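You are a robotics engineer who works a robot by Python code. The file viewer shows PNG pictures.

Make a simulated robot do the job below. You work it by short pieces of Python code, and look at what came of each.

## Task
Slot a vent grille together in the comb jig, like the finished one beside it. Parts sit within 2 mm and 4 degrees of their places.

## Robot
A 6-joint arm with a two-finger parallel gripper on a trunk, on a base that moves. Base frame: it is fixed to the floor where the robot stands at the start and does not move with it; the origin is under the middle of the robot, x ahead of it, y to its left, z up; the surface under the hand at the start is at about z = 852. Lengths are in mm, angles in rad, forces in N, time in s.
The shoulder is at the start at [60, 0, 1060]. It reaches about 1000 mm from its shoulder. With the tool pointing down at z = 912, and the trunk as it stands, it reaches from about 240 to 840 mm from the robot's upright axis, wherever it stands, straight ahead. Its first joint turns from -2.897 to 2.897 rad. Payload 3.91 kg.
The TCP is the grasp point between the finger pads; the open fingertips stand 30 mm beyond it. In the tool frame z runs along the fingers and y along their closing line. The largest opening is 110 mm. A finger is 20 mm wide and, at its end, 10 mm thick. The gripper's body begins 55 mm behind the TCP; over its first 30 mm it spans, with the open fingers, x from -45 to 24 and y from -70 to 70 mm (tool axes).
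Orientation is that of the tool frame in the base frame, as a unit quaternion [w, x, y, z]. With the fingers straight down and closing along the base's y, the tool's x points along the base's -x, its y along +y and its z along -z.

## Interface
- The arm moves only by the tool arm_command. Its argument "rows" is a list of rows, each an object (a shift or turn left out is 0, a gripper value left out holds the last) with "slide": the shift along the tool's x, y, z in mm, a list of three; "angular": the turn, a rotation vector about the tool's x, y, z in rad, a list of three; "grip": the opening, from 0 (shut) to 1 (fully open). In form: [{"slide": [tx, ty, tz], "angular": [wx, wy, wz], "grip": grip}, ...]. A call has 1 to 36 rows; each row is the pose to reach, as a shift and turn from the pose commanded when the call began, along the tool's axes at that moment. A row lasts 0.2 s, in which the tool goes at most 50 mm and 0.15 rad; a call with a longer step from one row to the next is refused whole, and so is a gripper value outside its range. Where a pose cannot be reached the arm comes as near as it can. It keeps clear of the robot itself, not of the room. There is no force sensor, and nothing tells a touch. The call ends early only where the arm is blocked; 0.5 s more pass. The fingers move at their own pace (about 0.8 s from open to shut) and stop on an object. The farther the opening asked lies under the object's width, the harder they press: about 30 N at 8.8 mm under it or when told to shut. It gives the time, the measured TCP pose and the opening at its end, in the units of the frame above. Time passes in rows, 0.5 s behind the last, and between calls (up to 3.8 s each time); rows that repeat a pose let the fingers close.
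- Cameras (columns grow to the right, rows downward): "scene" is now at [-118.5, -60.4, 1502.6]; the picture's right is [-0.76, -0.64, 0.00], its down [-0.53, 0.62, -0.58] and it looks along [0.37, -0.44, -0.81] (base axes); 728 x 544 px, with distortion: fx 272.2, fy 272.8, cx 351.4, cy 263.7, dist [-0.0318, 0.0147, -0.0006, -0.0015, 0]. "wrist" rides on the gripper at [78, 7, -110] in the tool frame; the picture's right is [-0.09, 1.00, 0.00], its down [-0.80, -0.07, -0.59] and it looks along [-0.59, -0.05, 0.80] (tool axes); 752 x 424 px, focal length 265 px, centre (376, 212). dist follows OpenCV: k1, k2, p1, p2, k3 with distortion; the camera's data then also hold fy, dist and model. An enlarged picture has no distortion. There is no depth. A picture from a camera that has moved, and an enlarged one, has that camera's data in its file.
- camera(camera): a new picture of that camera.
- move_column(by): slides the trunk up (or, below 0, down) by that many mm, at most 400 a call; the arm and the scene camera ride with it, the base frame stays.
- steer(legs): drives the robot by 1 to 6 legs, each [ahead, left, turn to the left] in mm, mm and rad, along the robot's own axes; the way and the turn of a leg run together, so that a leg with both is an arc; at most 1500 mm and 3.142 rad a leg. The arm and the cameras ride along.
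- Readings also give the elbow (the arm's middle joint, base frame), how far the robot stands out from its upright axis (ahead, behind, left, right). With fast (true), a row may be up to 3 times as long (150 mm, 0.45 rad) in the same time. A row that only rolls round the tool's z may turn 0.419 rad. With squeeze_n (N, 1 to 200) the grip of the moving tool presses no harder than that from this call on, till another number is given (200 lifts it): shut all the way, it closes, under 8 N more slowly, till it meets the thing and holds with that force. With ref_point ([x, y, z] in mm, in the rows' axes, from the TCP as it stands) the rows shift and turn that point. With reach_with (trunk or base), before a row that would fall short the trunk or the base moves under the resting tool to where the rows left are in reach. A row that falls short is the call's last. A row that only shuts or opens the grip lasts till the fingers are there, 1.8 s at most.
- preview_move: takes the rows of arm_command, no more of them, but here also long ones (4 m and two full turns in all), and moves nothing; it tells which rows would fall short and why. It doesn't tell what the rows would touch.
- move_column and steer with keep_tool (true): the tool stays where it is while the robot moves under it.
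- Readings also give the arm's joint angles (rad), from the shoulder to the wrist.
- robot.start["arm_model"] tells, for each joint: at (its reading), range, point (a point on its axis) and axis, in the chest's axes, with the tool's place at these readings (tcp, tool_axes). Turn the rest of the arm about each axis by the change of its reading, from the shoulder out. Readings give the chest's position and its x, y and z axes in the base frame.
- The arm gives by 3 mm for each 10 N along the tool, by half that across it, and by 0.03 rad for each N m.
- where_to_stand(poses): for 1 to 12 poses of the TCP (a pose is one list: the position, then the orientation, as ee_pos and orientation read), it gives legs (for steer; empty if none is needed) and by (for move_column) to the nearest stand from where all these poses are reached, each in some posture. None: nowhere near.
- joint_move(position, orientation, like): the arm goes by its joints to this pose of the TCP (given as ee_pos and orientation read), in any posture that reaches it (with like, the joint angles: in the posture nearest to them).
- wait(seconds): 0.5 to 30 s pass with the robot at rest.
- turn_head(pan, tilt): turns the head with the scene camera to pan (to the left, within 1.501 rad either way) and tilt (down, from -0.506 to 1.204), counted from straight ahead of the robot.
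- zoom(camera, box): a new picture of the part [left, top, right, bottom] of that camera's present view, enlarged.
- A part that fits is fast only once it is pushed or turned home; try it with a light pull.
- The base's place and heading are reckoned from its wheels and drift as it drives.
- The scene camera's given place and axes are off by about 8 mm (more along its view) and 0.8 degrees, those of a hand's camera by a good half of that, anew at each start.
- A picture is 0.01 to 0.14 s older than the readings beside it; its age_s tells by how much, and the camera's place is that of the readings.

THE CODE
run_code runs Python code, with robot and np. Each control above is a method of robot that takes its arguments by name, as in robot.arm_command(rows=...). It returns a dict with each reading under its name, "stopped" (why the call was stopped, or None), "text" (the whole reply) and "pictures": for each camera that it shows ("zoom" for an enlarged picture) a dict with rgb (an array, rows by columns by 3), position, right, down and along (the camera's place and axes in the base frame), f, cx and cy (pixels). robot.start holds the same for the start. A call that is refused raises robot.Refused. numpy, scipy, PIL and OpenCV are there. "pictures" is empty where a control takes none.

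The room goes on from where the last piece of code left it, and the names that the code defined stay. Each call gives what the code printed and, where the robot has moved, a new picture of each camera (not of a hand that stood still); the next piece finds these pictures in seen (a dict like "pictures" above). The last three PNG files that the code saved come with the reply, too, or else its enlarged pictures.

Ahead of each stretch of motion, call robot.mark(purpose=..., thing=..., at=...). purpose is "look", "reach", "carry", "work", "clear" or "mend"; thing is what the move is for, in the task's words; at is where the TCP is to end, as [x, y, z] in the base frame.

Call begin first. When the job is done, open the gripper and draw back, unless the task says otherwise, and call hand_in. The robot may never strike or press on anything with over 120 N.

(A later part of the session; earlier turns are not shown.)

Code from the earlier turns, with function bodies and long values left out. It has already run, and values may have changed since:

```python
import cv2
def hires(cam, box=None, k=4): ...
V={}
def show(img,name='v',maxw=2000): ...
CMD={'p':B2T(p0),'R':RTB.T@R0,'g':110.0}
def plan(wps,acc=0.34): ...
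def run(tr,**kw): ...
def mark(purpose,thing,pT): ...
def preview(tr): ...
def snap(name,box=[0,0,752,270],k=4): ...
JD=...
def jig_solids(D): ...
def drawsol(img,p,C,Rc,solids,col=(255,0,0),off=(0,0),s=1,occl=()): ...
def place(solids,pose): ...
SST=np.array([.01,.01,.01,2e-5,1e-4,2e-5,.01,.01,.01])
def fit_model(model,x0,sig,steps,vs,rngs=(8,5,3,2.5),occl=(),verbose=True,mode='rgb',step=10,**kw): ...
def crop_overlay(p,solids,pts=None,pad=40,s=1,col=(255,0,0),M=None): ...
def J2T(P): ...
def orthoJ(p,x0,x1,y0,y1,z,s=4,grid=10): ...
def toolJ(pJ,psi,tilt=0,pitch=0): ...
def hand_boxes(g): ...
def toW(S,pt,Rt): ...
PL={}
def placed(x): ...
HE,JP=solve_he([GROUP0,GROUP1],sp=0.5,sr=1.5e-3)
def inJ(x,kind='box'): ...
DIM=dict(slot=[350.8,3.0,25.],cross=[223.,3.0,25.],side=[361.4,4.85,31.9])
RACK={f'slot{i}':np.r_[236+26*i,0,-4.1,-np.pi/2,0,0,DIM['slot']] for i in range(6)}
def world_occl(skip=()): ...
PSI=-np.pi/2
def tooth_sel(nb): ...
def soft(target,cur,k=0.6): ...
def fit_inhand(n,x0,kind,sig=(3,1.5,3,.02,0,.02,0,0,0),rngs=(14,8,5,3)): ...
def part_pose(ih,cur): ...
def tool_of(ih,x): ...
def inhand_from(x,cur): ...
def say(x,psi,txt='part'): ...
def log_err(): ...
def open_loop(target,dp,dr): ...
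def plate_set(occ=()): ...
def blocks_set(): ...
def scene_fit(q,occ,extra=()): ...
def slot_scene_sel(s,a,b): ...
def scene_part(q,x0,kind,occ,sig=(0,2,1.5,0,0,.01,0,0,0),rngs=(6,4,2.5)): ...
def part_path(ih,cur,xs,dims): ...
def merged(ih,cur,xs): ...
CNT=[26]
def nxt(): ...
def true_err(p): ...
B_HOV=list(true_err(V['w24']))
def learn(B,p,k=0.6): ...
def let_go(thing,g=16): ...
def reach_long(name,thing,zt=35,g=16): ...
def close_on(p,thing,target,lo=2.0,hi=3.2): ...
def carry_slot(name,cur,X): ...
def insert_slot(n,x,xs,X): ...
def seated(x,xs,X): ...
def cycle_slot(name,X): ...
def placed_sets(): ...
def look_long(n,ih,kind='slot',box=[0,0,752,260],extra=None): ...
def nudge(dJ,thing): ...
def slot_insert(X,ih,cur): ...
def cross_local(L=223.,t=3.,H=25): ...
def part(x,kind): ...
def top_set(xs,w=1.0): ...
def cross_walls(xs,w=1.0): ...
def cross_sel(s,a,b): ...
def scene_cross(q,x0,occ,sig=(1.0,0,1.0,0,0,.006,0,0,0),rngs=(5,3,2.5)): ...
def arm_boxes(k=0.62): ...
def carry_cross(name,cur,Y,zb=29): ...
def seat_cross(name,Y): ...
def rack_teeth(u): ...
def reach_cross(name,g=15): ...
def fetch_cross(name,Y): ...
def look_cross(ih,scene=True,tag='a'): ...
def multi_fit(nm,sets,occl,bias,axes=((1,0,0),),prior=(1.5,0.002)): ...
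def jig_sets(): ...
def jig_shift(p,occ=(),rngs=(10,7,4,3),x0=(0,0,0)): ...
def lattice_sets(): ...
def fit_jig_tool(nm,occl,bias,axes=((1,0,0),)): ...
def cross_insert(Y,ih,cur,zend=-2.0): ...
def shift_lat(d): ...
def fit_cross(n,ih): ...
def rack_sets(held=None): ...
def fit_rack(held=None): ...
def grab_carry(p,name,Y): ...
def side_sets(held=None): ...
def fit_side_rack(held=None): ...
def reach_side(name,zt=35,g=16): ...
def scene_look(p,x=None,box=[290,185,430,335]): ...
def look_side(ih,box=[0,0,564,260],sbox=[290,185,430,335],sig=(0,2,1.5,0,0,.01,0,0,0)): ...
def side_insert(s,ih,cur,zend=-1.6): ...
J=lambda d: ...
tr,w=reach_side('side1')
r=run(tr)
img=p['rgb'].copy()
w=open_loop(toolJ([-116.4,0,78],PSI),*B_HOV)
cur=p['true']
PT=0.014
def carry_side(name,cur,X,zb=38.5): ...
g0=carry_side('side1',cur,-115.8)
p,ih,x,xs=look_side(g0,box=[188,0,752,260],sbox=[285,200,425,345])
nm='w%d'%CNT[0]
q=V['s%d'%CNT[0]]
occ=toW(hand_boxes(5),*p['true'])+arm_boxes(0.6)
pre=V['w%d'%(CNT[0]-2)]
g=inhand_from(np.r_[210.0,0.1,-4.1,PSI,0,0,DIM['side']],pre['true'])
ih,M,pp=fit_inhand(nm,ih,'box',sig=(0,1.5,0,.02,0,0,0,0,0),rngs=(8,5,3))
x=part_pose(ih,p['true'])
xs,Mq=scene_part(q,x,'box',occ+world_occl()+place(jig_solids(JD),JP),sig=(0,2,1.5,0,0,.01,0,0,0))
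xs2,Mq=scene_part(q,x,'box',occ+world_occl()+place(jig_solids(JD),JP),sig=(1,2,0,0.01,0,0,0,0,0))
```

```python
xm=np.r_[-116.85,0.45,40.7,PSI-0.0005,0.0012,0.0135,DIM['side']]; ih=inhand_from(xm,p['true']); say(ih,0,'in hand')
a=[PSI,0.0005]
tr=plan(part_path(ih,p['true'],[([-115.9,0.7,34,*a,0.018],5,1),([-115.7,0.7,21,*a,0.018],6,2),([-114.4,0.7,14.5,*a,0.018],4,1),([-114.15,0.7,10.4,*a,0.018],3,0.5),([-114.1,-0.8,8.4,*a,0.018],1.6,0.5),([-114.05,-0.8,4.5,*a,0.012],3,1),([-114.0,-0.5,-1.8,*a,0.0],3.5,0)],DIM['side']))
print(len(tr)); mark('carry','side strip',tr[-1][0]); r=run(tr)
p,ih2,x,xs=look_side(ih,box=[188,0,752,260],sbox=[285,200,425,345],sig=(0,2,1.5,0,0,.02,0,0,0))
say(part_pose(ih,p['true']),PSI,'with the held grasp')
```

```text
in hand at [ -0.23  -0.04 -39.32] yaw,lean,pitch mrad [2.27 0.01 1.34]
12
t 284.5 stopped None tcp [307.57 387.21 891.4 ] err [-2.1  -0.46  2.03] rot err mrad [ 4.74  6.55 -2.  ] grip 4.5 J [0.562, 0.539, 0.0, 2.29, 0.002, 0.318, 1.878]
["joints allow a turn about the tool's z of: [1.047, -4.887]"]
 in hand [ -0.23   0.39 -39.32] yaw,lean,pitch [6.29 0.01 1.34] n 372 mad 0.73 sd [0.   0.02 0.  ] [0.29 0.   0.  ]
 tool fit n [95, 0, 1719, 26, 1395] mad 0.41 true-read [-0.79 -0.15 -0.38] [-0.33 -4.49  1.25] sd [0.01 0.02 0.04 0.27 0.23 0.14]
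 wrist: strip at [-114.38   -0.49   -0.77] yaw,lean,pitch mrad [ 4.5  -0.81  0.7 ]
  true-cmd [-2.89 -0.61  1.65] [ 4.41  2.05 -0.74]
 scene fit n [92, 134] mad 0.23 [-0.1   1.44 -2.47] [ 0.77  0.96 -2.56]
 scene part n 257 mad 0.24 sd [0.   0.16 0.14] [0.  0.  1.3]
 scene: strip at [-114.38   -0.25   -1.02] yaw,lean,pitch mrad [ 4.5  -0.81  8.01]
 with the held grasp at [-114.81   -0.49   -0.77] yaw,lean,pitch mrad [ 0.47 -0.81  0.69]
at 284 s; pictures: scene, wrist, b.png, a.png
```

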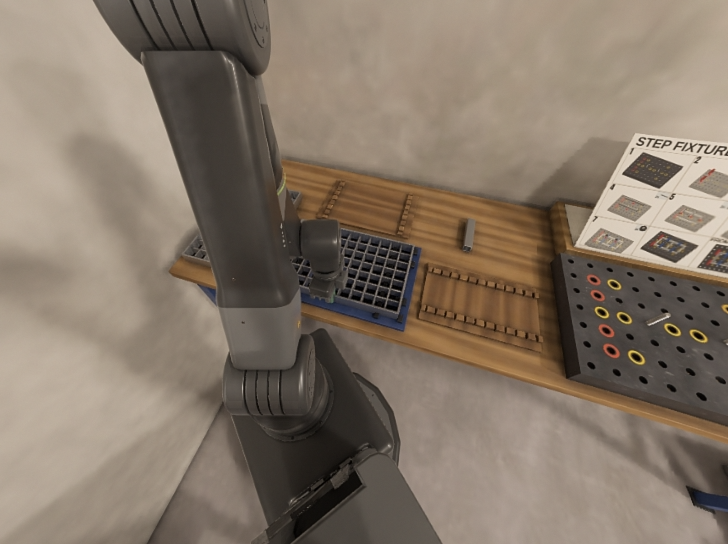

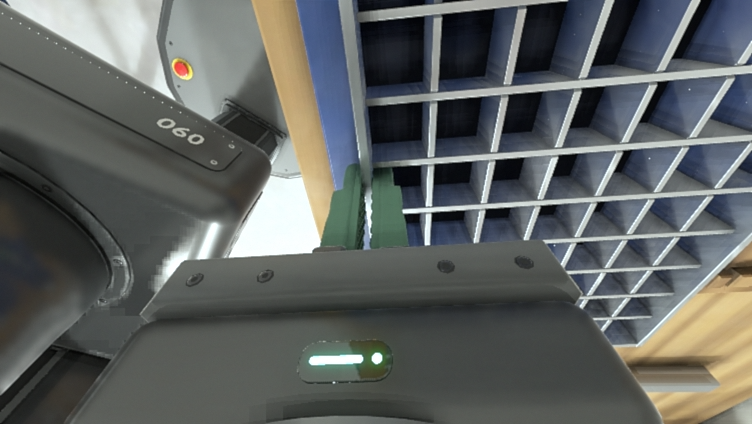

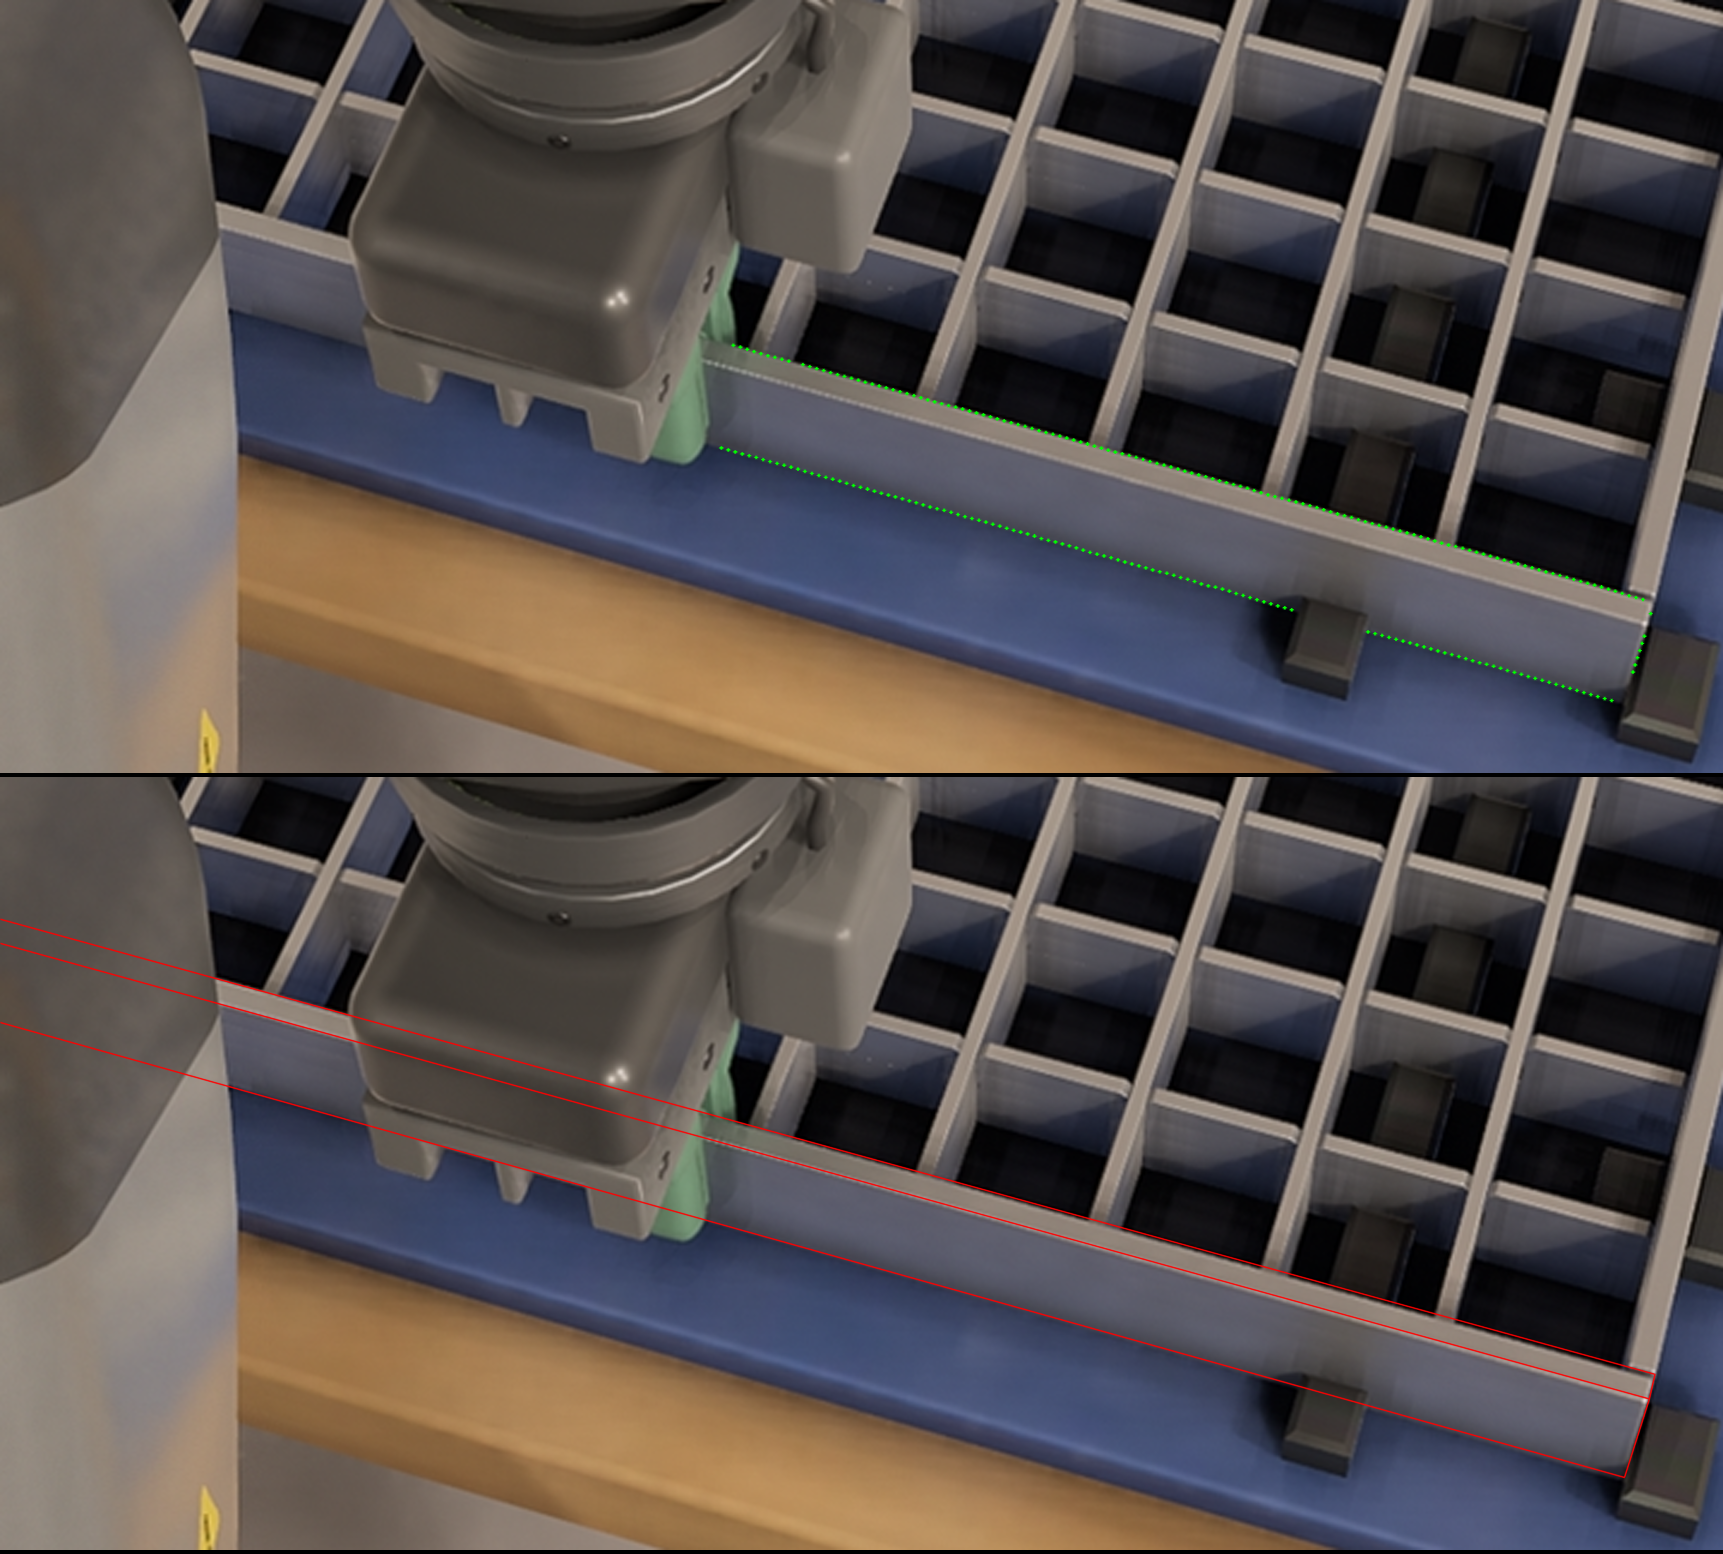

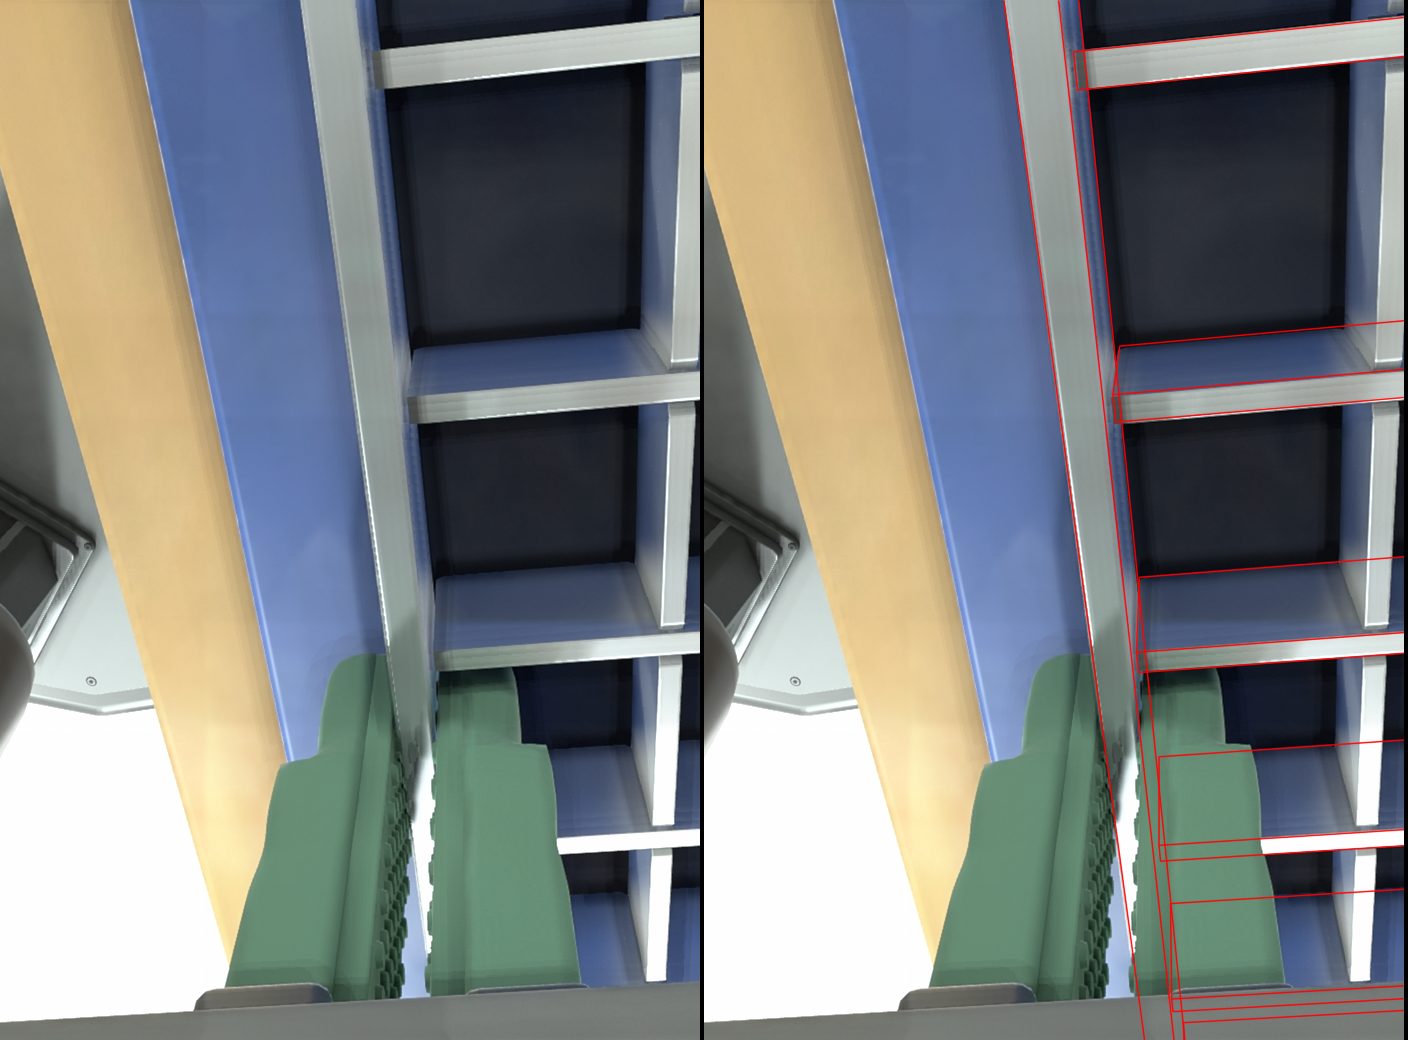

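```python
q=V['s%d'%CNT[0]]; occ=toW(hand_boxes(5),*p['true'])+arm_boxes(0.6)
x0=np.r_[-114.4,-0.3,0,PSI,0,0,DIM['side']]
xs,Mq=scene_part(q,x0,'box',occ+world_occl()+place(jig_solids(JD),JP),sig=(0,2,1.5,0,0,.02,0,0,0)); say(xs,PSI,'scene')
assert abs(xs[5])<0.005 and xs[2]<0.6
PL['side1']=np.r_[-114.3,-0.25,0,PSI,0,0,DIM['side']]
let_go('side strip',16)
w=open_loop(toolJ([-20,135,215],PSI),*B_HOV); up=J2T([0,0,95])[2]
tr=plan([dict(p=np.r_[CMD['p'][:2],up],v=22,b=18),dict(p=w['p'],R=w['R'],g=60,v=42)]); preview(tr)
mark('clear','vent grille',w['p']); r=run(tr)
n=nxt(); nm='w%d'%n; p=snap(nm,[94,0,658,260],4); show(p['rgb'],'a')
q=hires('scene',[270,200,430,340],6); show(cv2.resize(q['rgb'],None,fx=1.8,fy=1.8,interpolation=cv2.INTER_CUBIC),'b')
```

```text
scene part n 259 mad 0.25 sd [0.   0.15 0.14] [0.  0.  1.3]
 scene at [-114.4    -0.39   -0.94] yaw,lean,pitch mrad [ 0.    0.   -0.75]
t 285.2 stopped None tcp [309.26 387.35 889.1 ] err [-0.41 -0.31 -0.27] rot err mrad [ 7.31  7.74 -2.  ] grip 16.2 J [0.564, 0.545, 0.0, 2.286, 0.002, 0.314, 1.876]
["joints allow a turn about the tool's z of: [1.047, -4.887]"]
10 rows; every row is in reach
t 288.1 stopped None tcp [ 401.86  524.04 1068.  ] err [-0.21  0.23  1.49] rot err mrad [ 6.43  0.26 -2.17] grip 62.7 J [0.291, 0.283, 0.0, 1.778, 0.0, 1.077, 2.152]
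["joints allow a turn about the tool's z of: [0.873, -5.061]"]
at 288 s; pictures: scene, wrist, a.png, b.png
```

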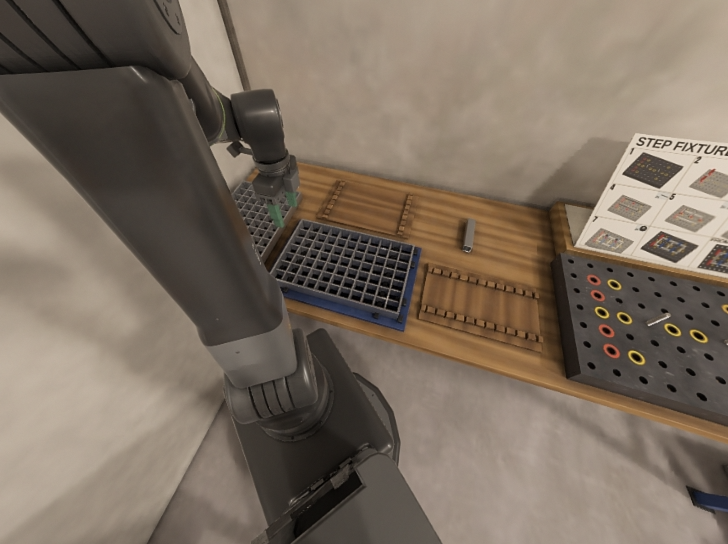

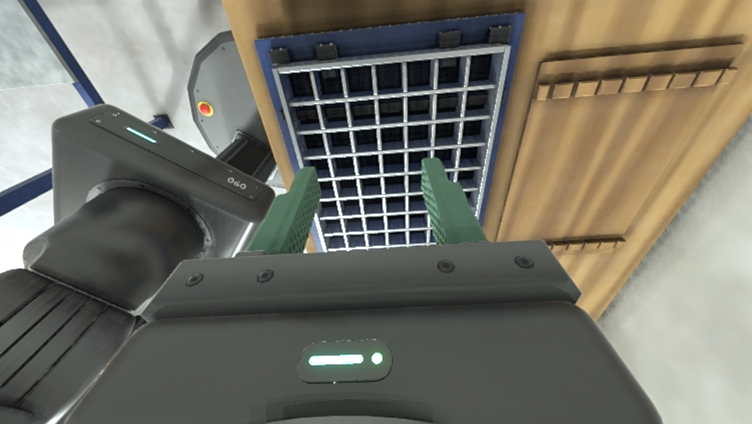

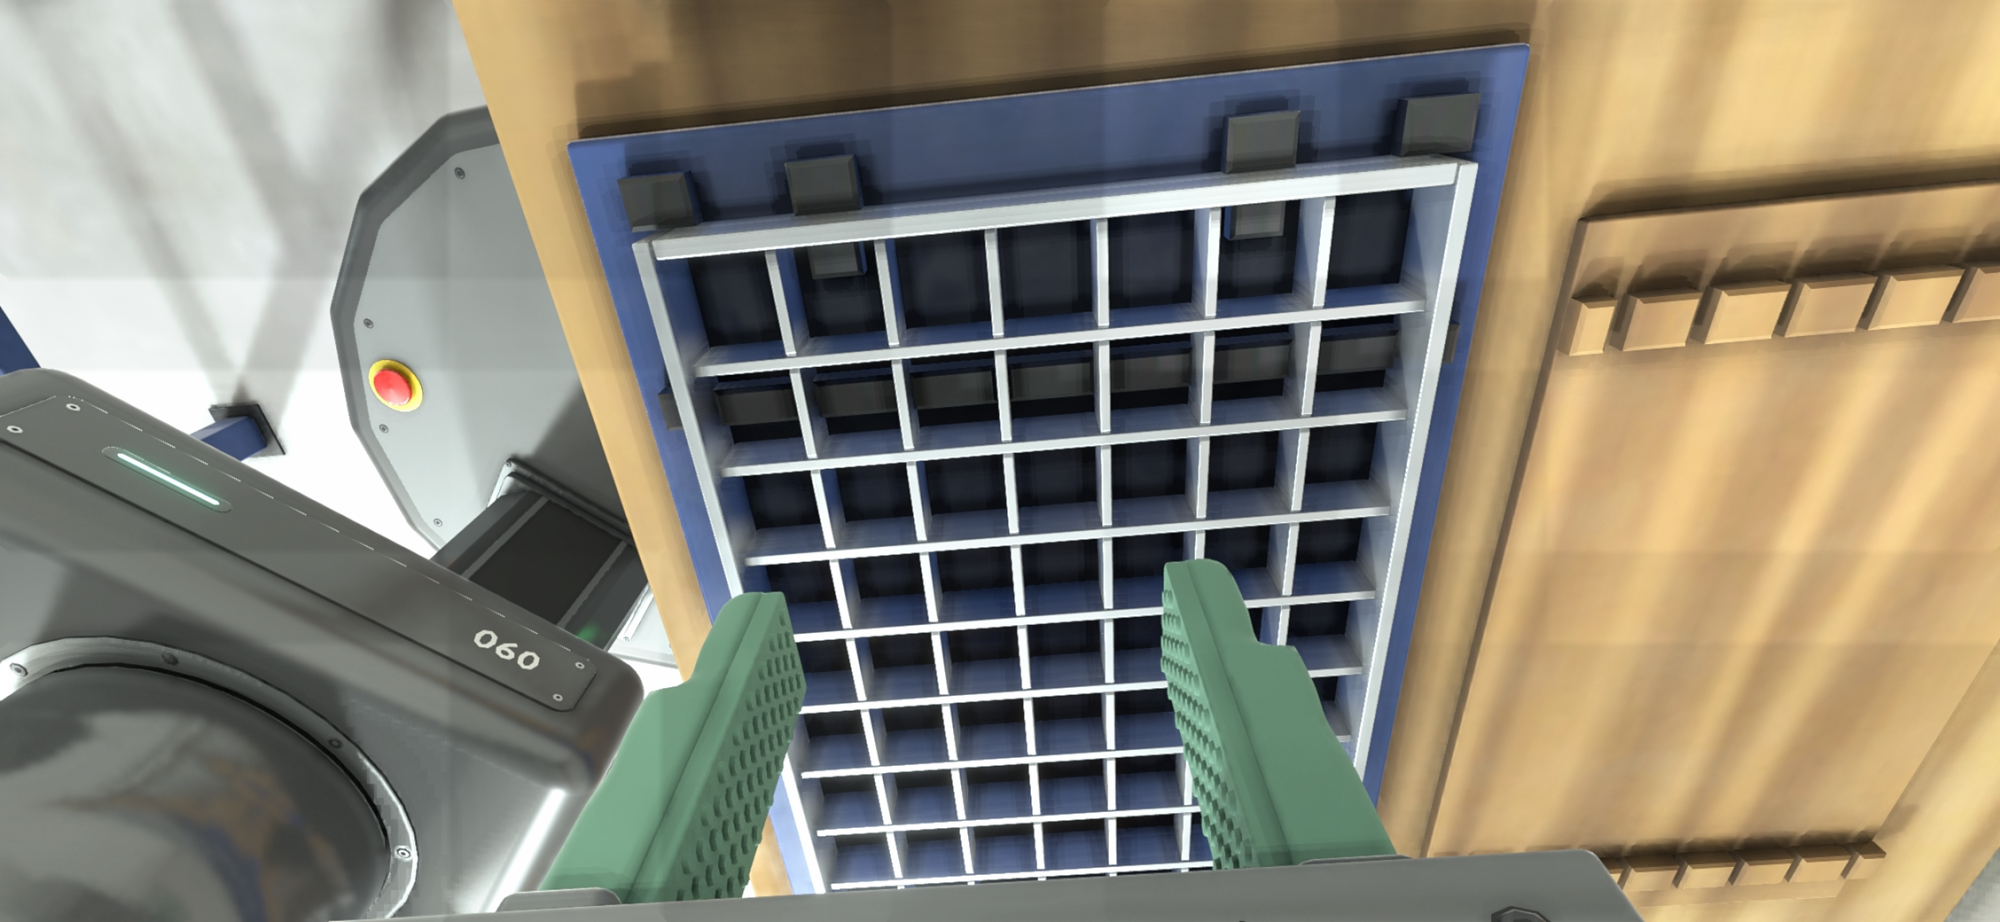

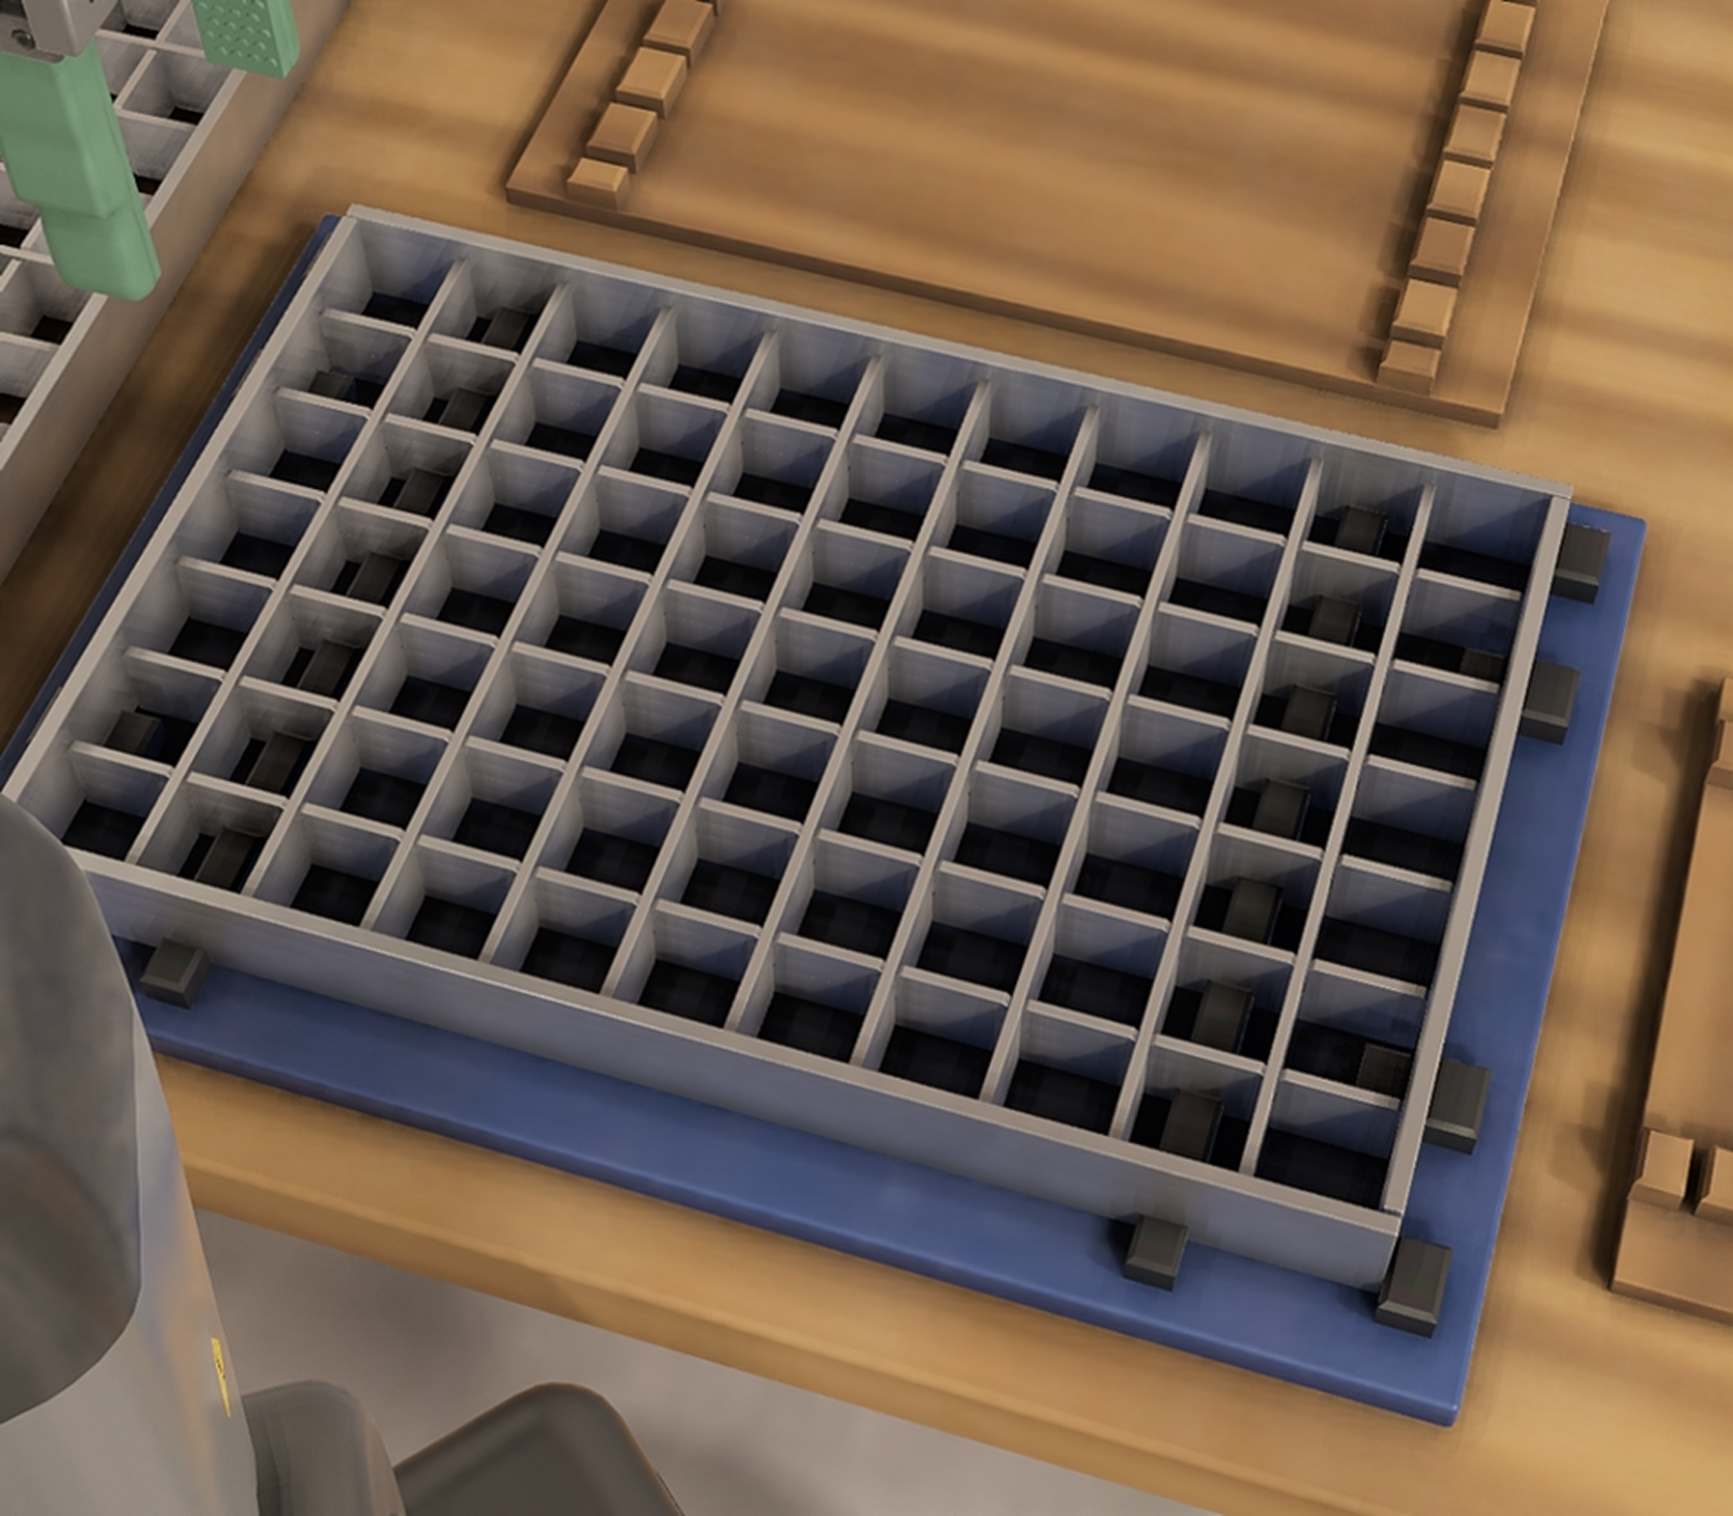

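```python
NOM={'endR':[0,-178.5,0,0,0,0,222.1,4.9,31.9],'endL':[0,178.5,0,0,0,0,222.1,4.9,31.9],'side0':[114,0,0,PSI,0,0,*DIM['side']],'side1':[-114,0,0,PSI,0,0,*DIM['side']]}
for i in range(6): NOM['slot%d'%i]=[(i-2.5)*32,0,0,PSI,0,0,*DIM['slot']]
for i in range(10): NOM['cross%d'%i]=[0,144-32*i,0,0,0,0,*DIM['cross']]
NOM={k:np.array(v,float) for k,v in NOM.items()}
pl=[placed(v) for v in NOM.values()]
multi_fit(nm,[plate_set(pl+place(jig_solids(JD),JP)),dict(blocks_set(),occ=pl)],[],B_HOV[0],axes=((1,0,0),(0,1,0)))
occ=toW(hand_boxes(62),*p['true'])+arm_boxes(0.62)
scene_fit(q,occ+pl)
selt=lambda s,a,b:(a,b) in ((4,5),(6,7))
for k,x0 in NOM.items():
    longp=abs(x0[3])>1; sig=np.zeros(9); sig[0 if longp else 1]=1.5; sig[2]=1.5; sig[3]=.01; sig[5]=.01
    others=[placed(v) for kk,v in NOM.items() if kk!=k and v[8]>x0[8]+1]
    x,sd,Ms=fit_model(lambda x:inJ(x),x0,sig,SST,[p,q],rngs=(5,3,2.5),occl=others+[o for o in occ[-4:]],mode='lum',step=5,sel=selt,thr=5,verbose=False)
    print('%-7s across %+.2f  up %+.2f  yaw %+.2f deg  tilt %+.2f deg   n %s'%(k,(x-x0)[0 if longp else 1],x[2],np.degrees(x[3]-x0[3]),np.degrees(x[5]),[len(M) for M in Ms]))
top=lambda v:placed(np.r_[v[:2],v[8]-0.05,v[3:8],0.05])
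img=p['rgb'].copy(); drawsol(img,p,*p['pose'],[top(v) for v in NOM.values()]); show(cv2.resize(img[30:1000,620:1760],None,fx=1.7,fy=1.7,interpolation=cv2.INTER_CUBIC),'a')
show(crop_overlay(q,[top(v) for v in NOM.values()],s=2,pad=20),'b')
```

```text
tool fit n [319, 234] mad 0.38 true-read [-0.27 -0.09 -0.19] [ 1.64  1.87 -1.84] sd [0.29 0.15 0.06 0.69 1.06 0.19]
 scene fit n [123, 175] mad 0.21 [-0.13  2.19 -1.1 ] [ 1.39  1.43 -2.63]
endR    across -0.27  up +0.56  yaw -0.00 deg  tilt +0.00 deg   n [0, 160]
endL    across +0.44  up -1.48  yaw +0.03 deg  tilt +0.03 deg   n [358, 84]
side0   across +1.65  up -2.46  yaw -0.08 deg  tilt -0.13 deg   n [273, 264]
side1   across -0.64  up -1.56  yaw +0.04 deg  tilt -0.06 deg   n [229, 258]
slot0   across +0.12  up -1.53  yaw +0.03 deg  tilt -0.01 deg   n [264, 243]
slot1   across +0.26  up -1.66  yaw +0.02 deg  tilt -0.01 deg   n [261, 254]
slot2   across +0.45  up -1.82  yaw +0.04 deg  tilt +0.02 deg   n [265, 262]
slot3   across +0.61  up -1.91  yaw -0.00 deg  tilt -0.04 deg   n [265, 257]
slot4   across +0.75  up -1.98  yaw -0.04 deg  tilt -0.09 deg   n [168, 252]
slot5   across +0.89  up -1.99  yaw -0.07 deg  tilt -0.12 deg   n [186, 246]
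cross0  across +0.17  up -1.17  yaw +0.16 deg  tilt +0.00 deg   n [325, 116]
cross1  across +0.02  up -1.03  yaw +0.16 deg  tilt +0.00 deg   n [305, 148]
cross2  across -0.22  up -0.95  yaw +0.16 deg  tilt +0.01 deg   n [287, 148]
cross3  across +0.05  up -0.88  yaw +0.15 deg  tilt +0.03 deg   n [218, 148]
cross4  across +0.02  up -0.81  yaw +0.14 deg  tilt +0.05 deg   n [185, 148]
cross5  across +0.02  up -0.77  yaw +0.13 deg  tilt +0.05 deg   n [169, 147]
cross6  across +0.02  up -0.72  yaw +0.12 deg  tilt +0.06 deg   n [169, 149]
cross7  across -0.55  up +0.23  yaw +0.06 deg  tilt +0.00 deg   n [0, 149]
cross8  across -0.42  up +0.28  yaw +0.06 deg  tilt +0.00 deg   n [0, 147]
cross9  across -0.04  up +0.47  yaw +0.05 deg  tilt +0.01 deg   n [0, 145]
at 288 s; pictures: a.png, b.png
```

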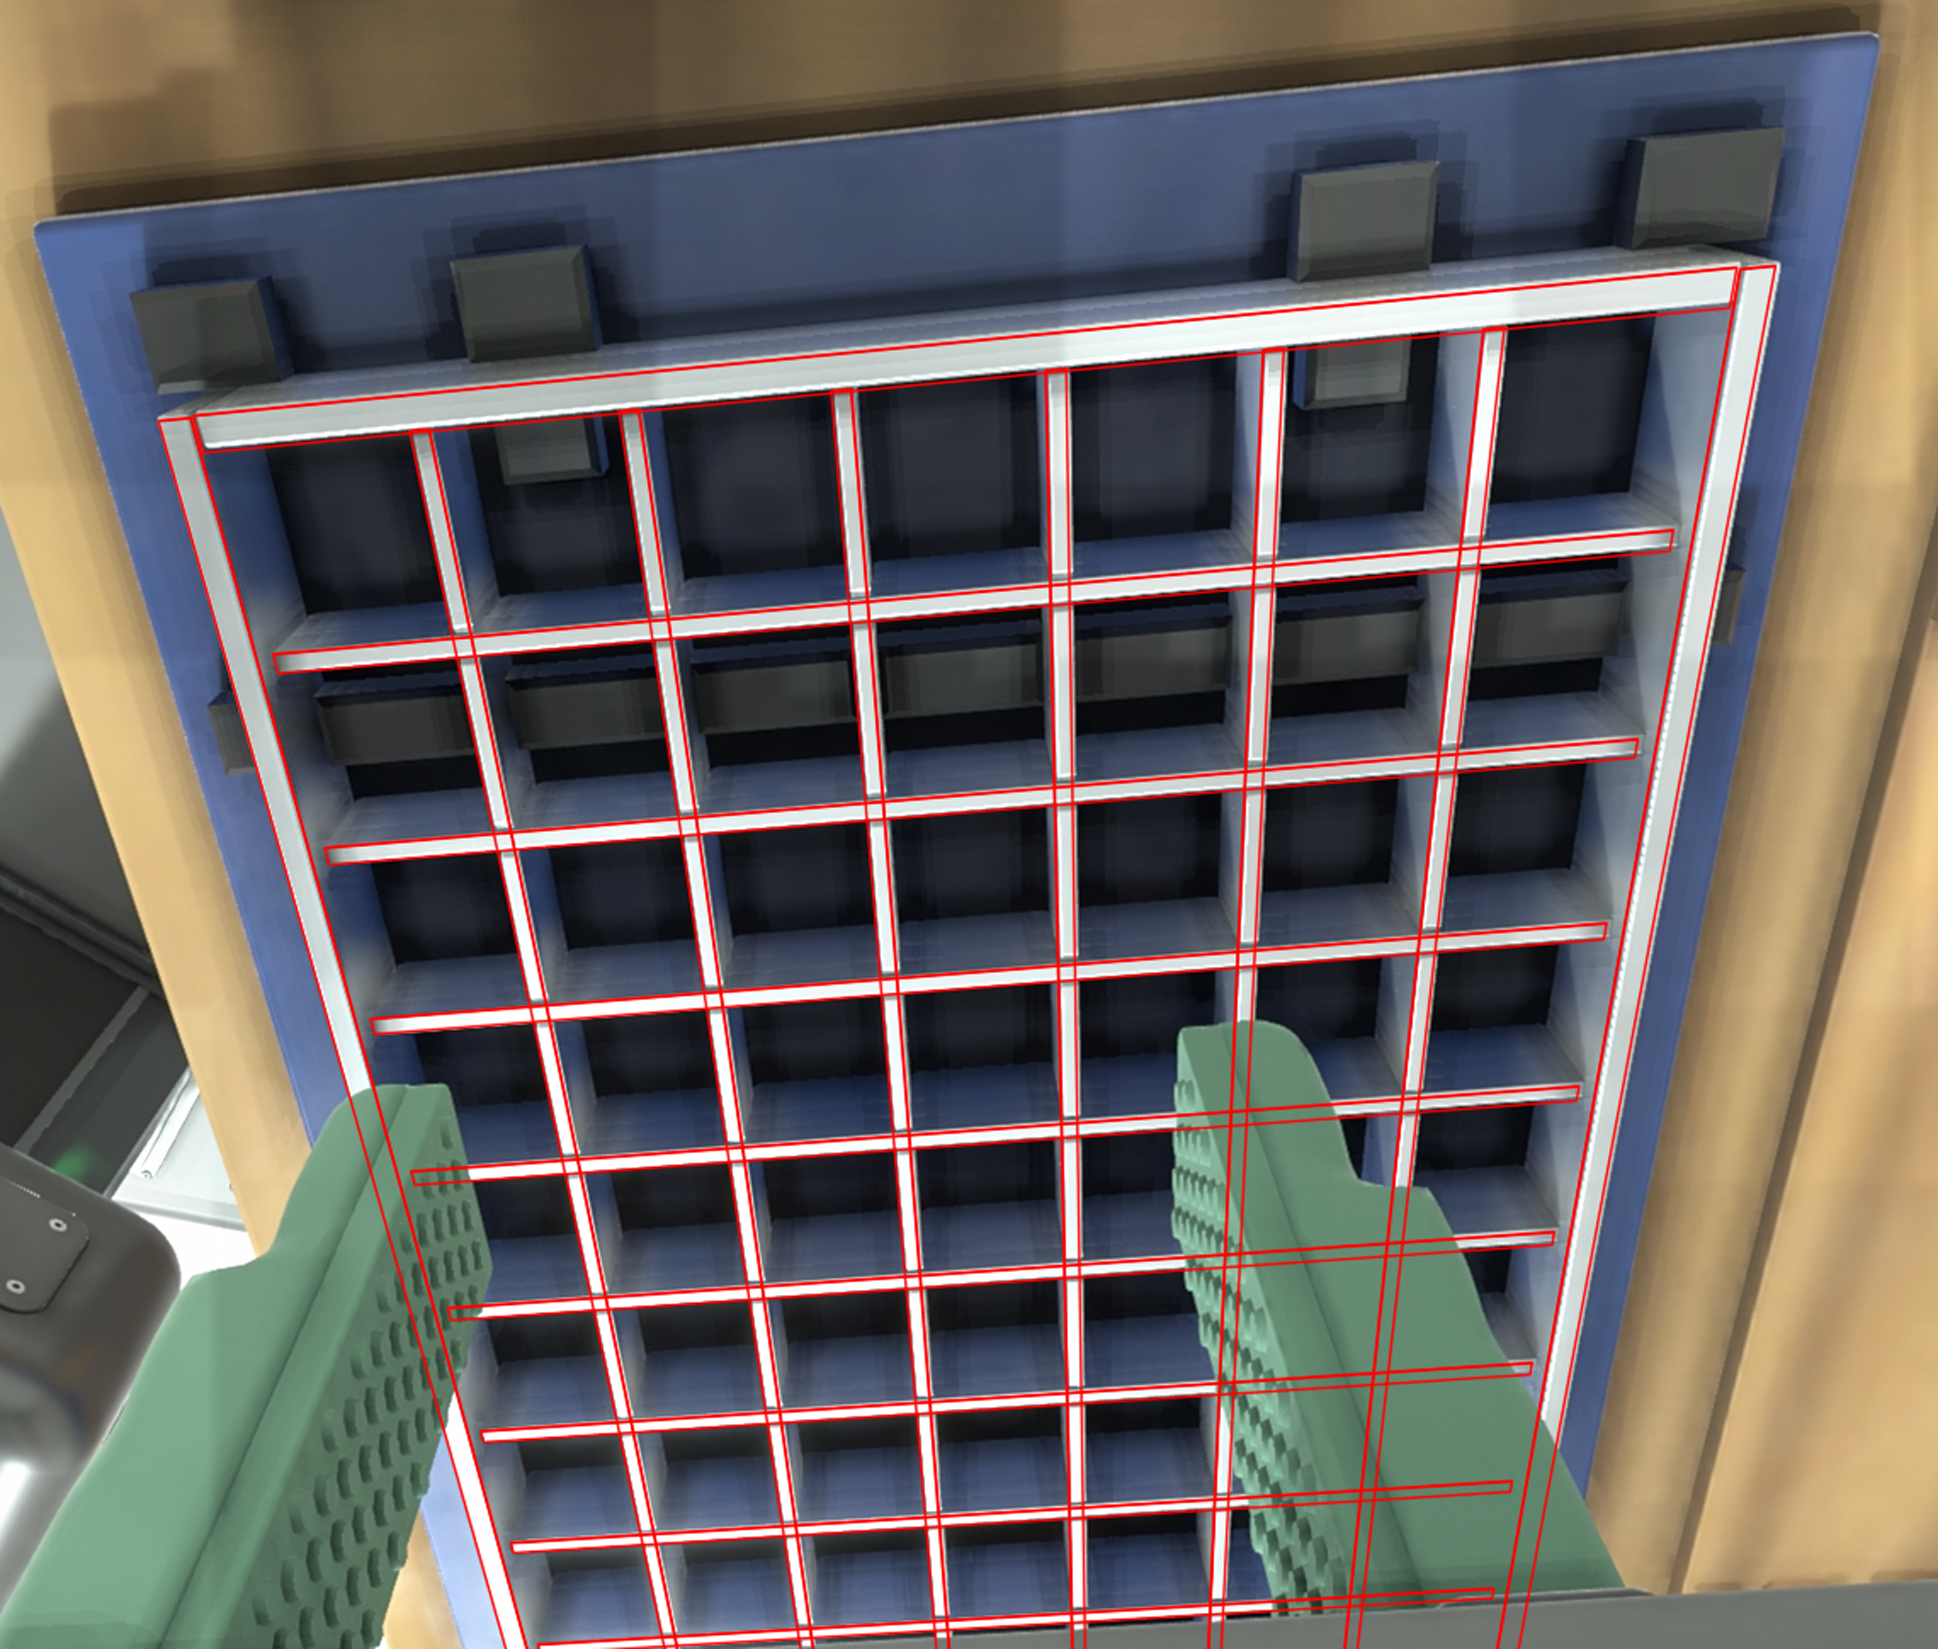

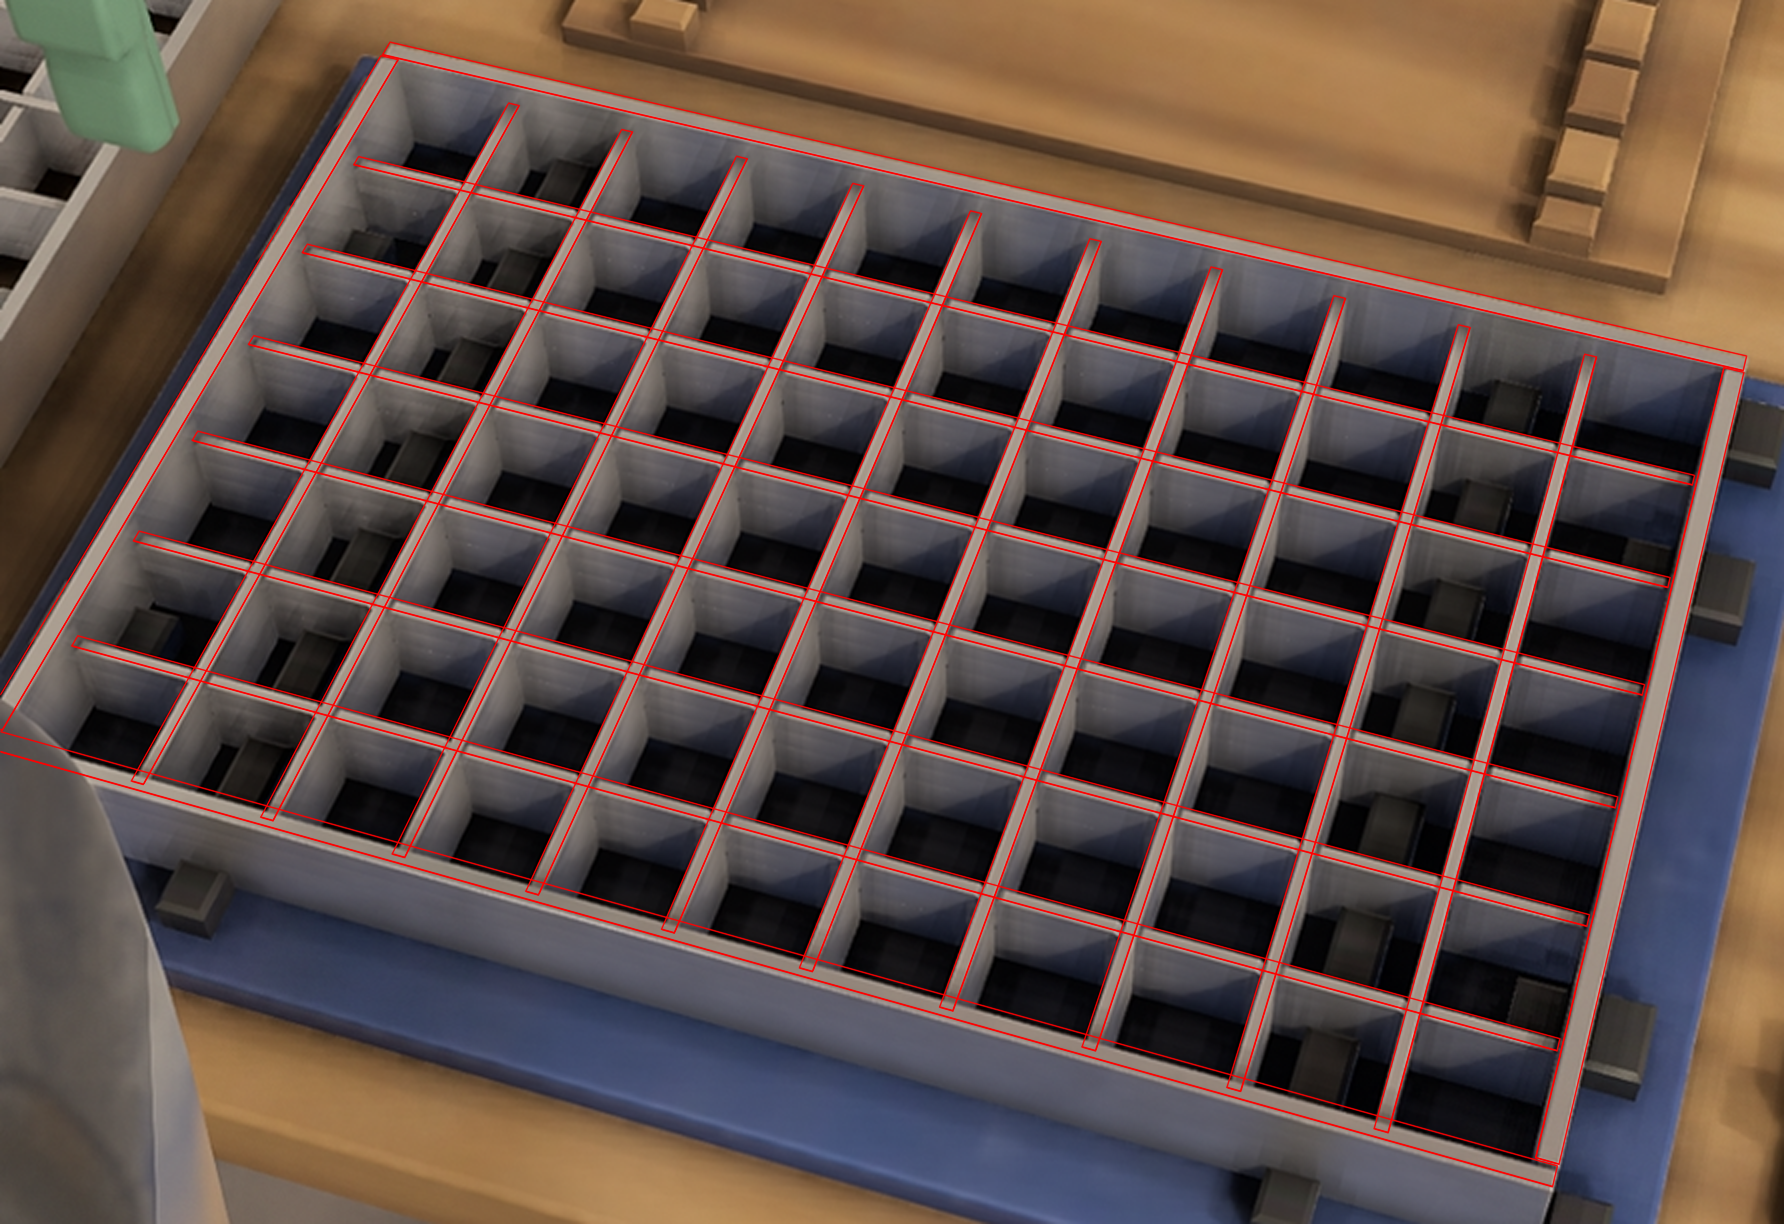

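```python
for k,x0 in NOM.items():
    longp=abs(x0[3])>1; sig=np.zeros(9); j=0 if longp else 1; sig[j]=1.5; sig[3]=.01
    others=[placed(v) for kk,v in NOM.items() if kk!=k and v[8]>x0[8]+1]; out=[]
    for v in (p,q):
        x,sd,Ms=fit_model(lambda x:inJ(x),x0,sig,SST,[v],rngs=(5,3,2.5),occl=others+(occ if v is q else []),mode='lum',step=5,sel=selt,thr=5,verbose=False)
        out.append('%+.2f mm %+.2f deg'%((x-x0)[j],np.degrees(x[3]-x0[3])) if len(Ms[0])>20 else '     not seen    ')
    print('%-7s wrist %s | scene %s'%(k,*out))
```

```text
endR    wrist      not seen     | scene -0.28 mm -0.00 deg
endL    wrist +0.62 mm +0.04 deg | scene -0.42 mm +0.04 deg
side0   wrist +0.64 mm -0.02 deg | scene -0.54 mm +0.04 deg
side1   wrist -0.08 mm +0.02 deg | scene -1.44 mm +0.07 deg
slot0   wrist +0.48 mm +0.03 deg | scene -0.75 mm +0.04 deg
slot1   wrist +0.47 mm +0.02 deg | scene -0.77 mm +0.03 deg
slot2   wrist +0.52 mm +0.02 deg | scene -0.78 mm +0.03 deg
slot3   wrist +0.46 mm +0.00 deg | scene -0.77 mm +0.03 deg
slot4   wrist +0.40 mm -0.02 deg | scene -0.77 mm +0.03 deg
slot5   wrist +0.38 mm -0.01 deg | scene -0.76 mm +0.03 deg
cross0  wrist +0.44 mm +0.16 deg | scene -0.41 mm +0.17 deg
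cross1  wrist +0.37 mm +0.17 deg | scene -0.43 mm +0.17 deg
cross2  wrist +0.21 mm +0.16 deg | scene -0.59 mm +0.15 deg
cross3  wrist +0.53 mm +0.17 deg | scene -0.25 mm +0.13 deg
cross4  wrist +0.56 mm +0.17 deg | scene -0.20 mm +0.13 deg
cross5  wrist +0.60 mm +0.16 deg | scene -0.16 mm +0.11 deg
cross6  wrist +0.64 mm +0.17 deg | scene -0.11 mm +0.10 deg
cross7  wrist      not seen     | scene -0.52 mm +0.06 deg
cross8  wrist      not seen     | scene -0.40 mm +0.06 deg
cross9  wrist      not seen     | scene -0.03 mm +0.04 deg
at 288 s; pictures: none, as the robot has not moved
```

Request:
hand_in()

```text
Handed in.
```

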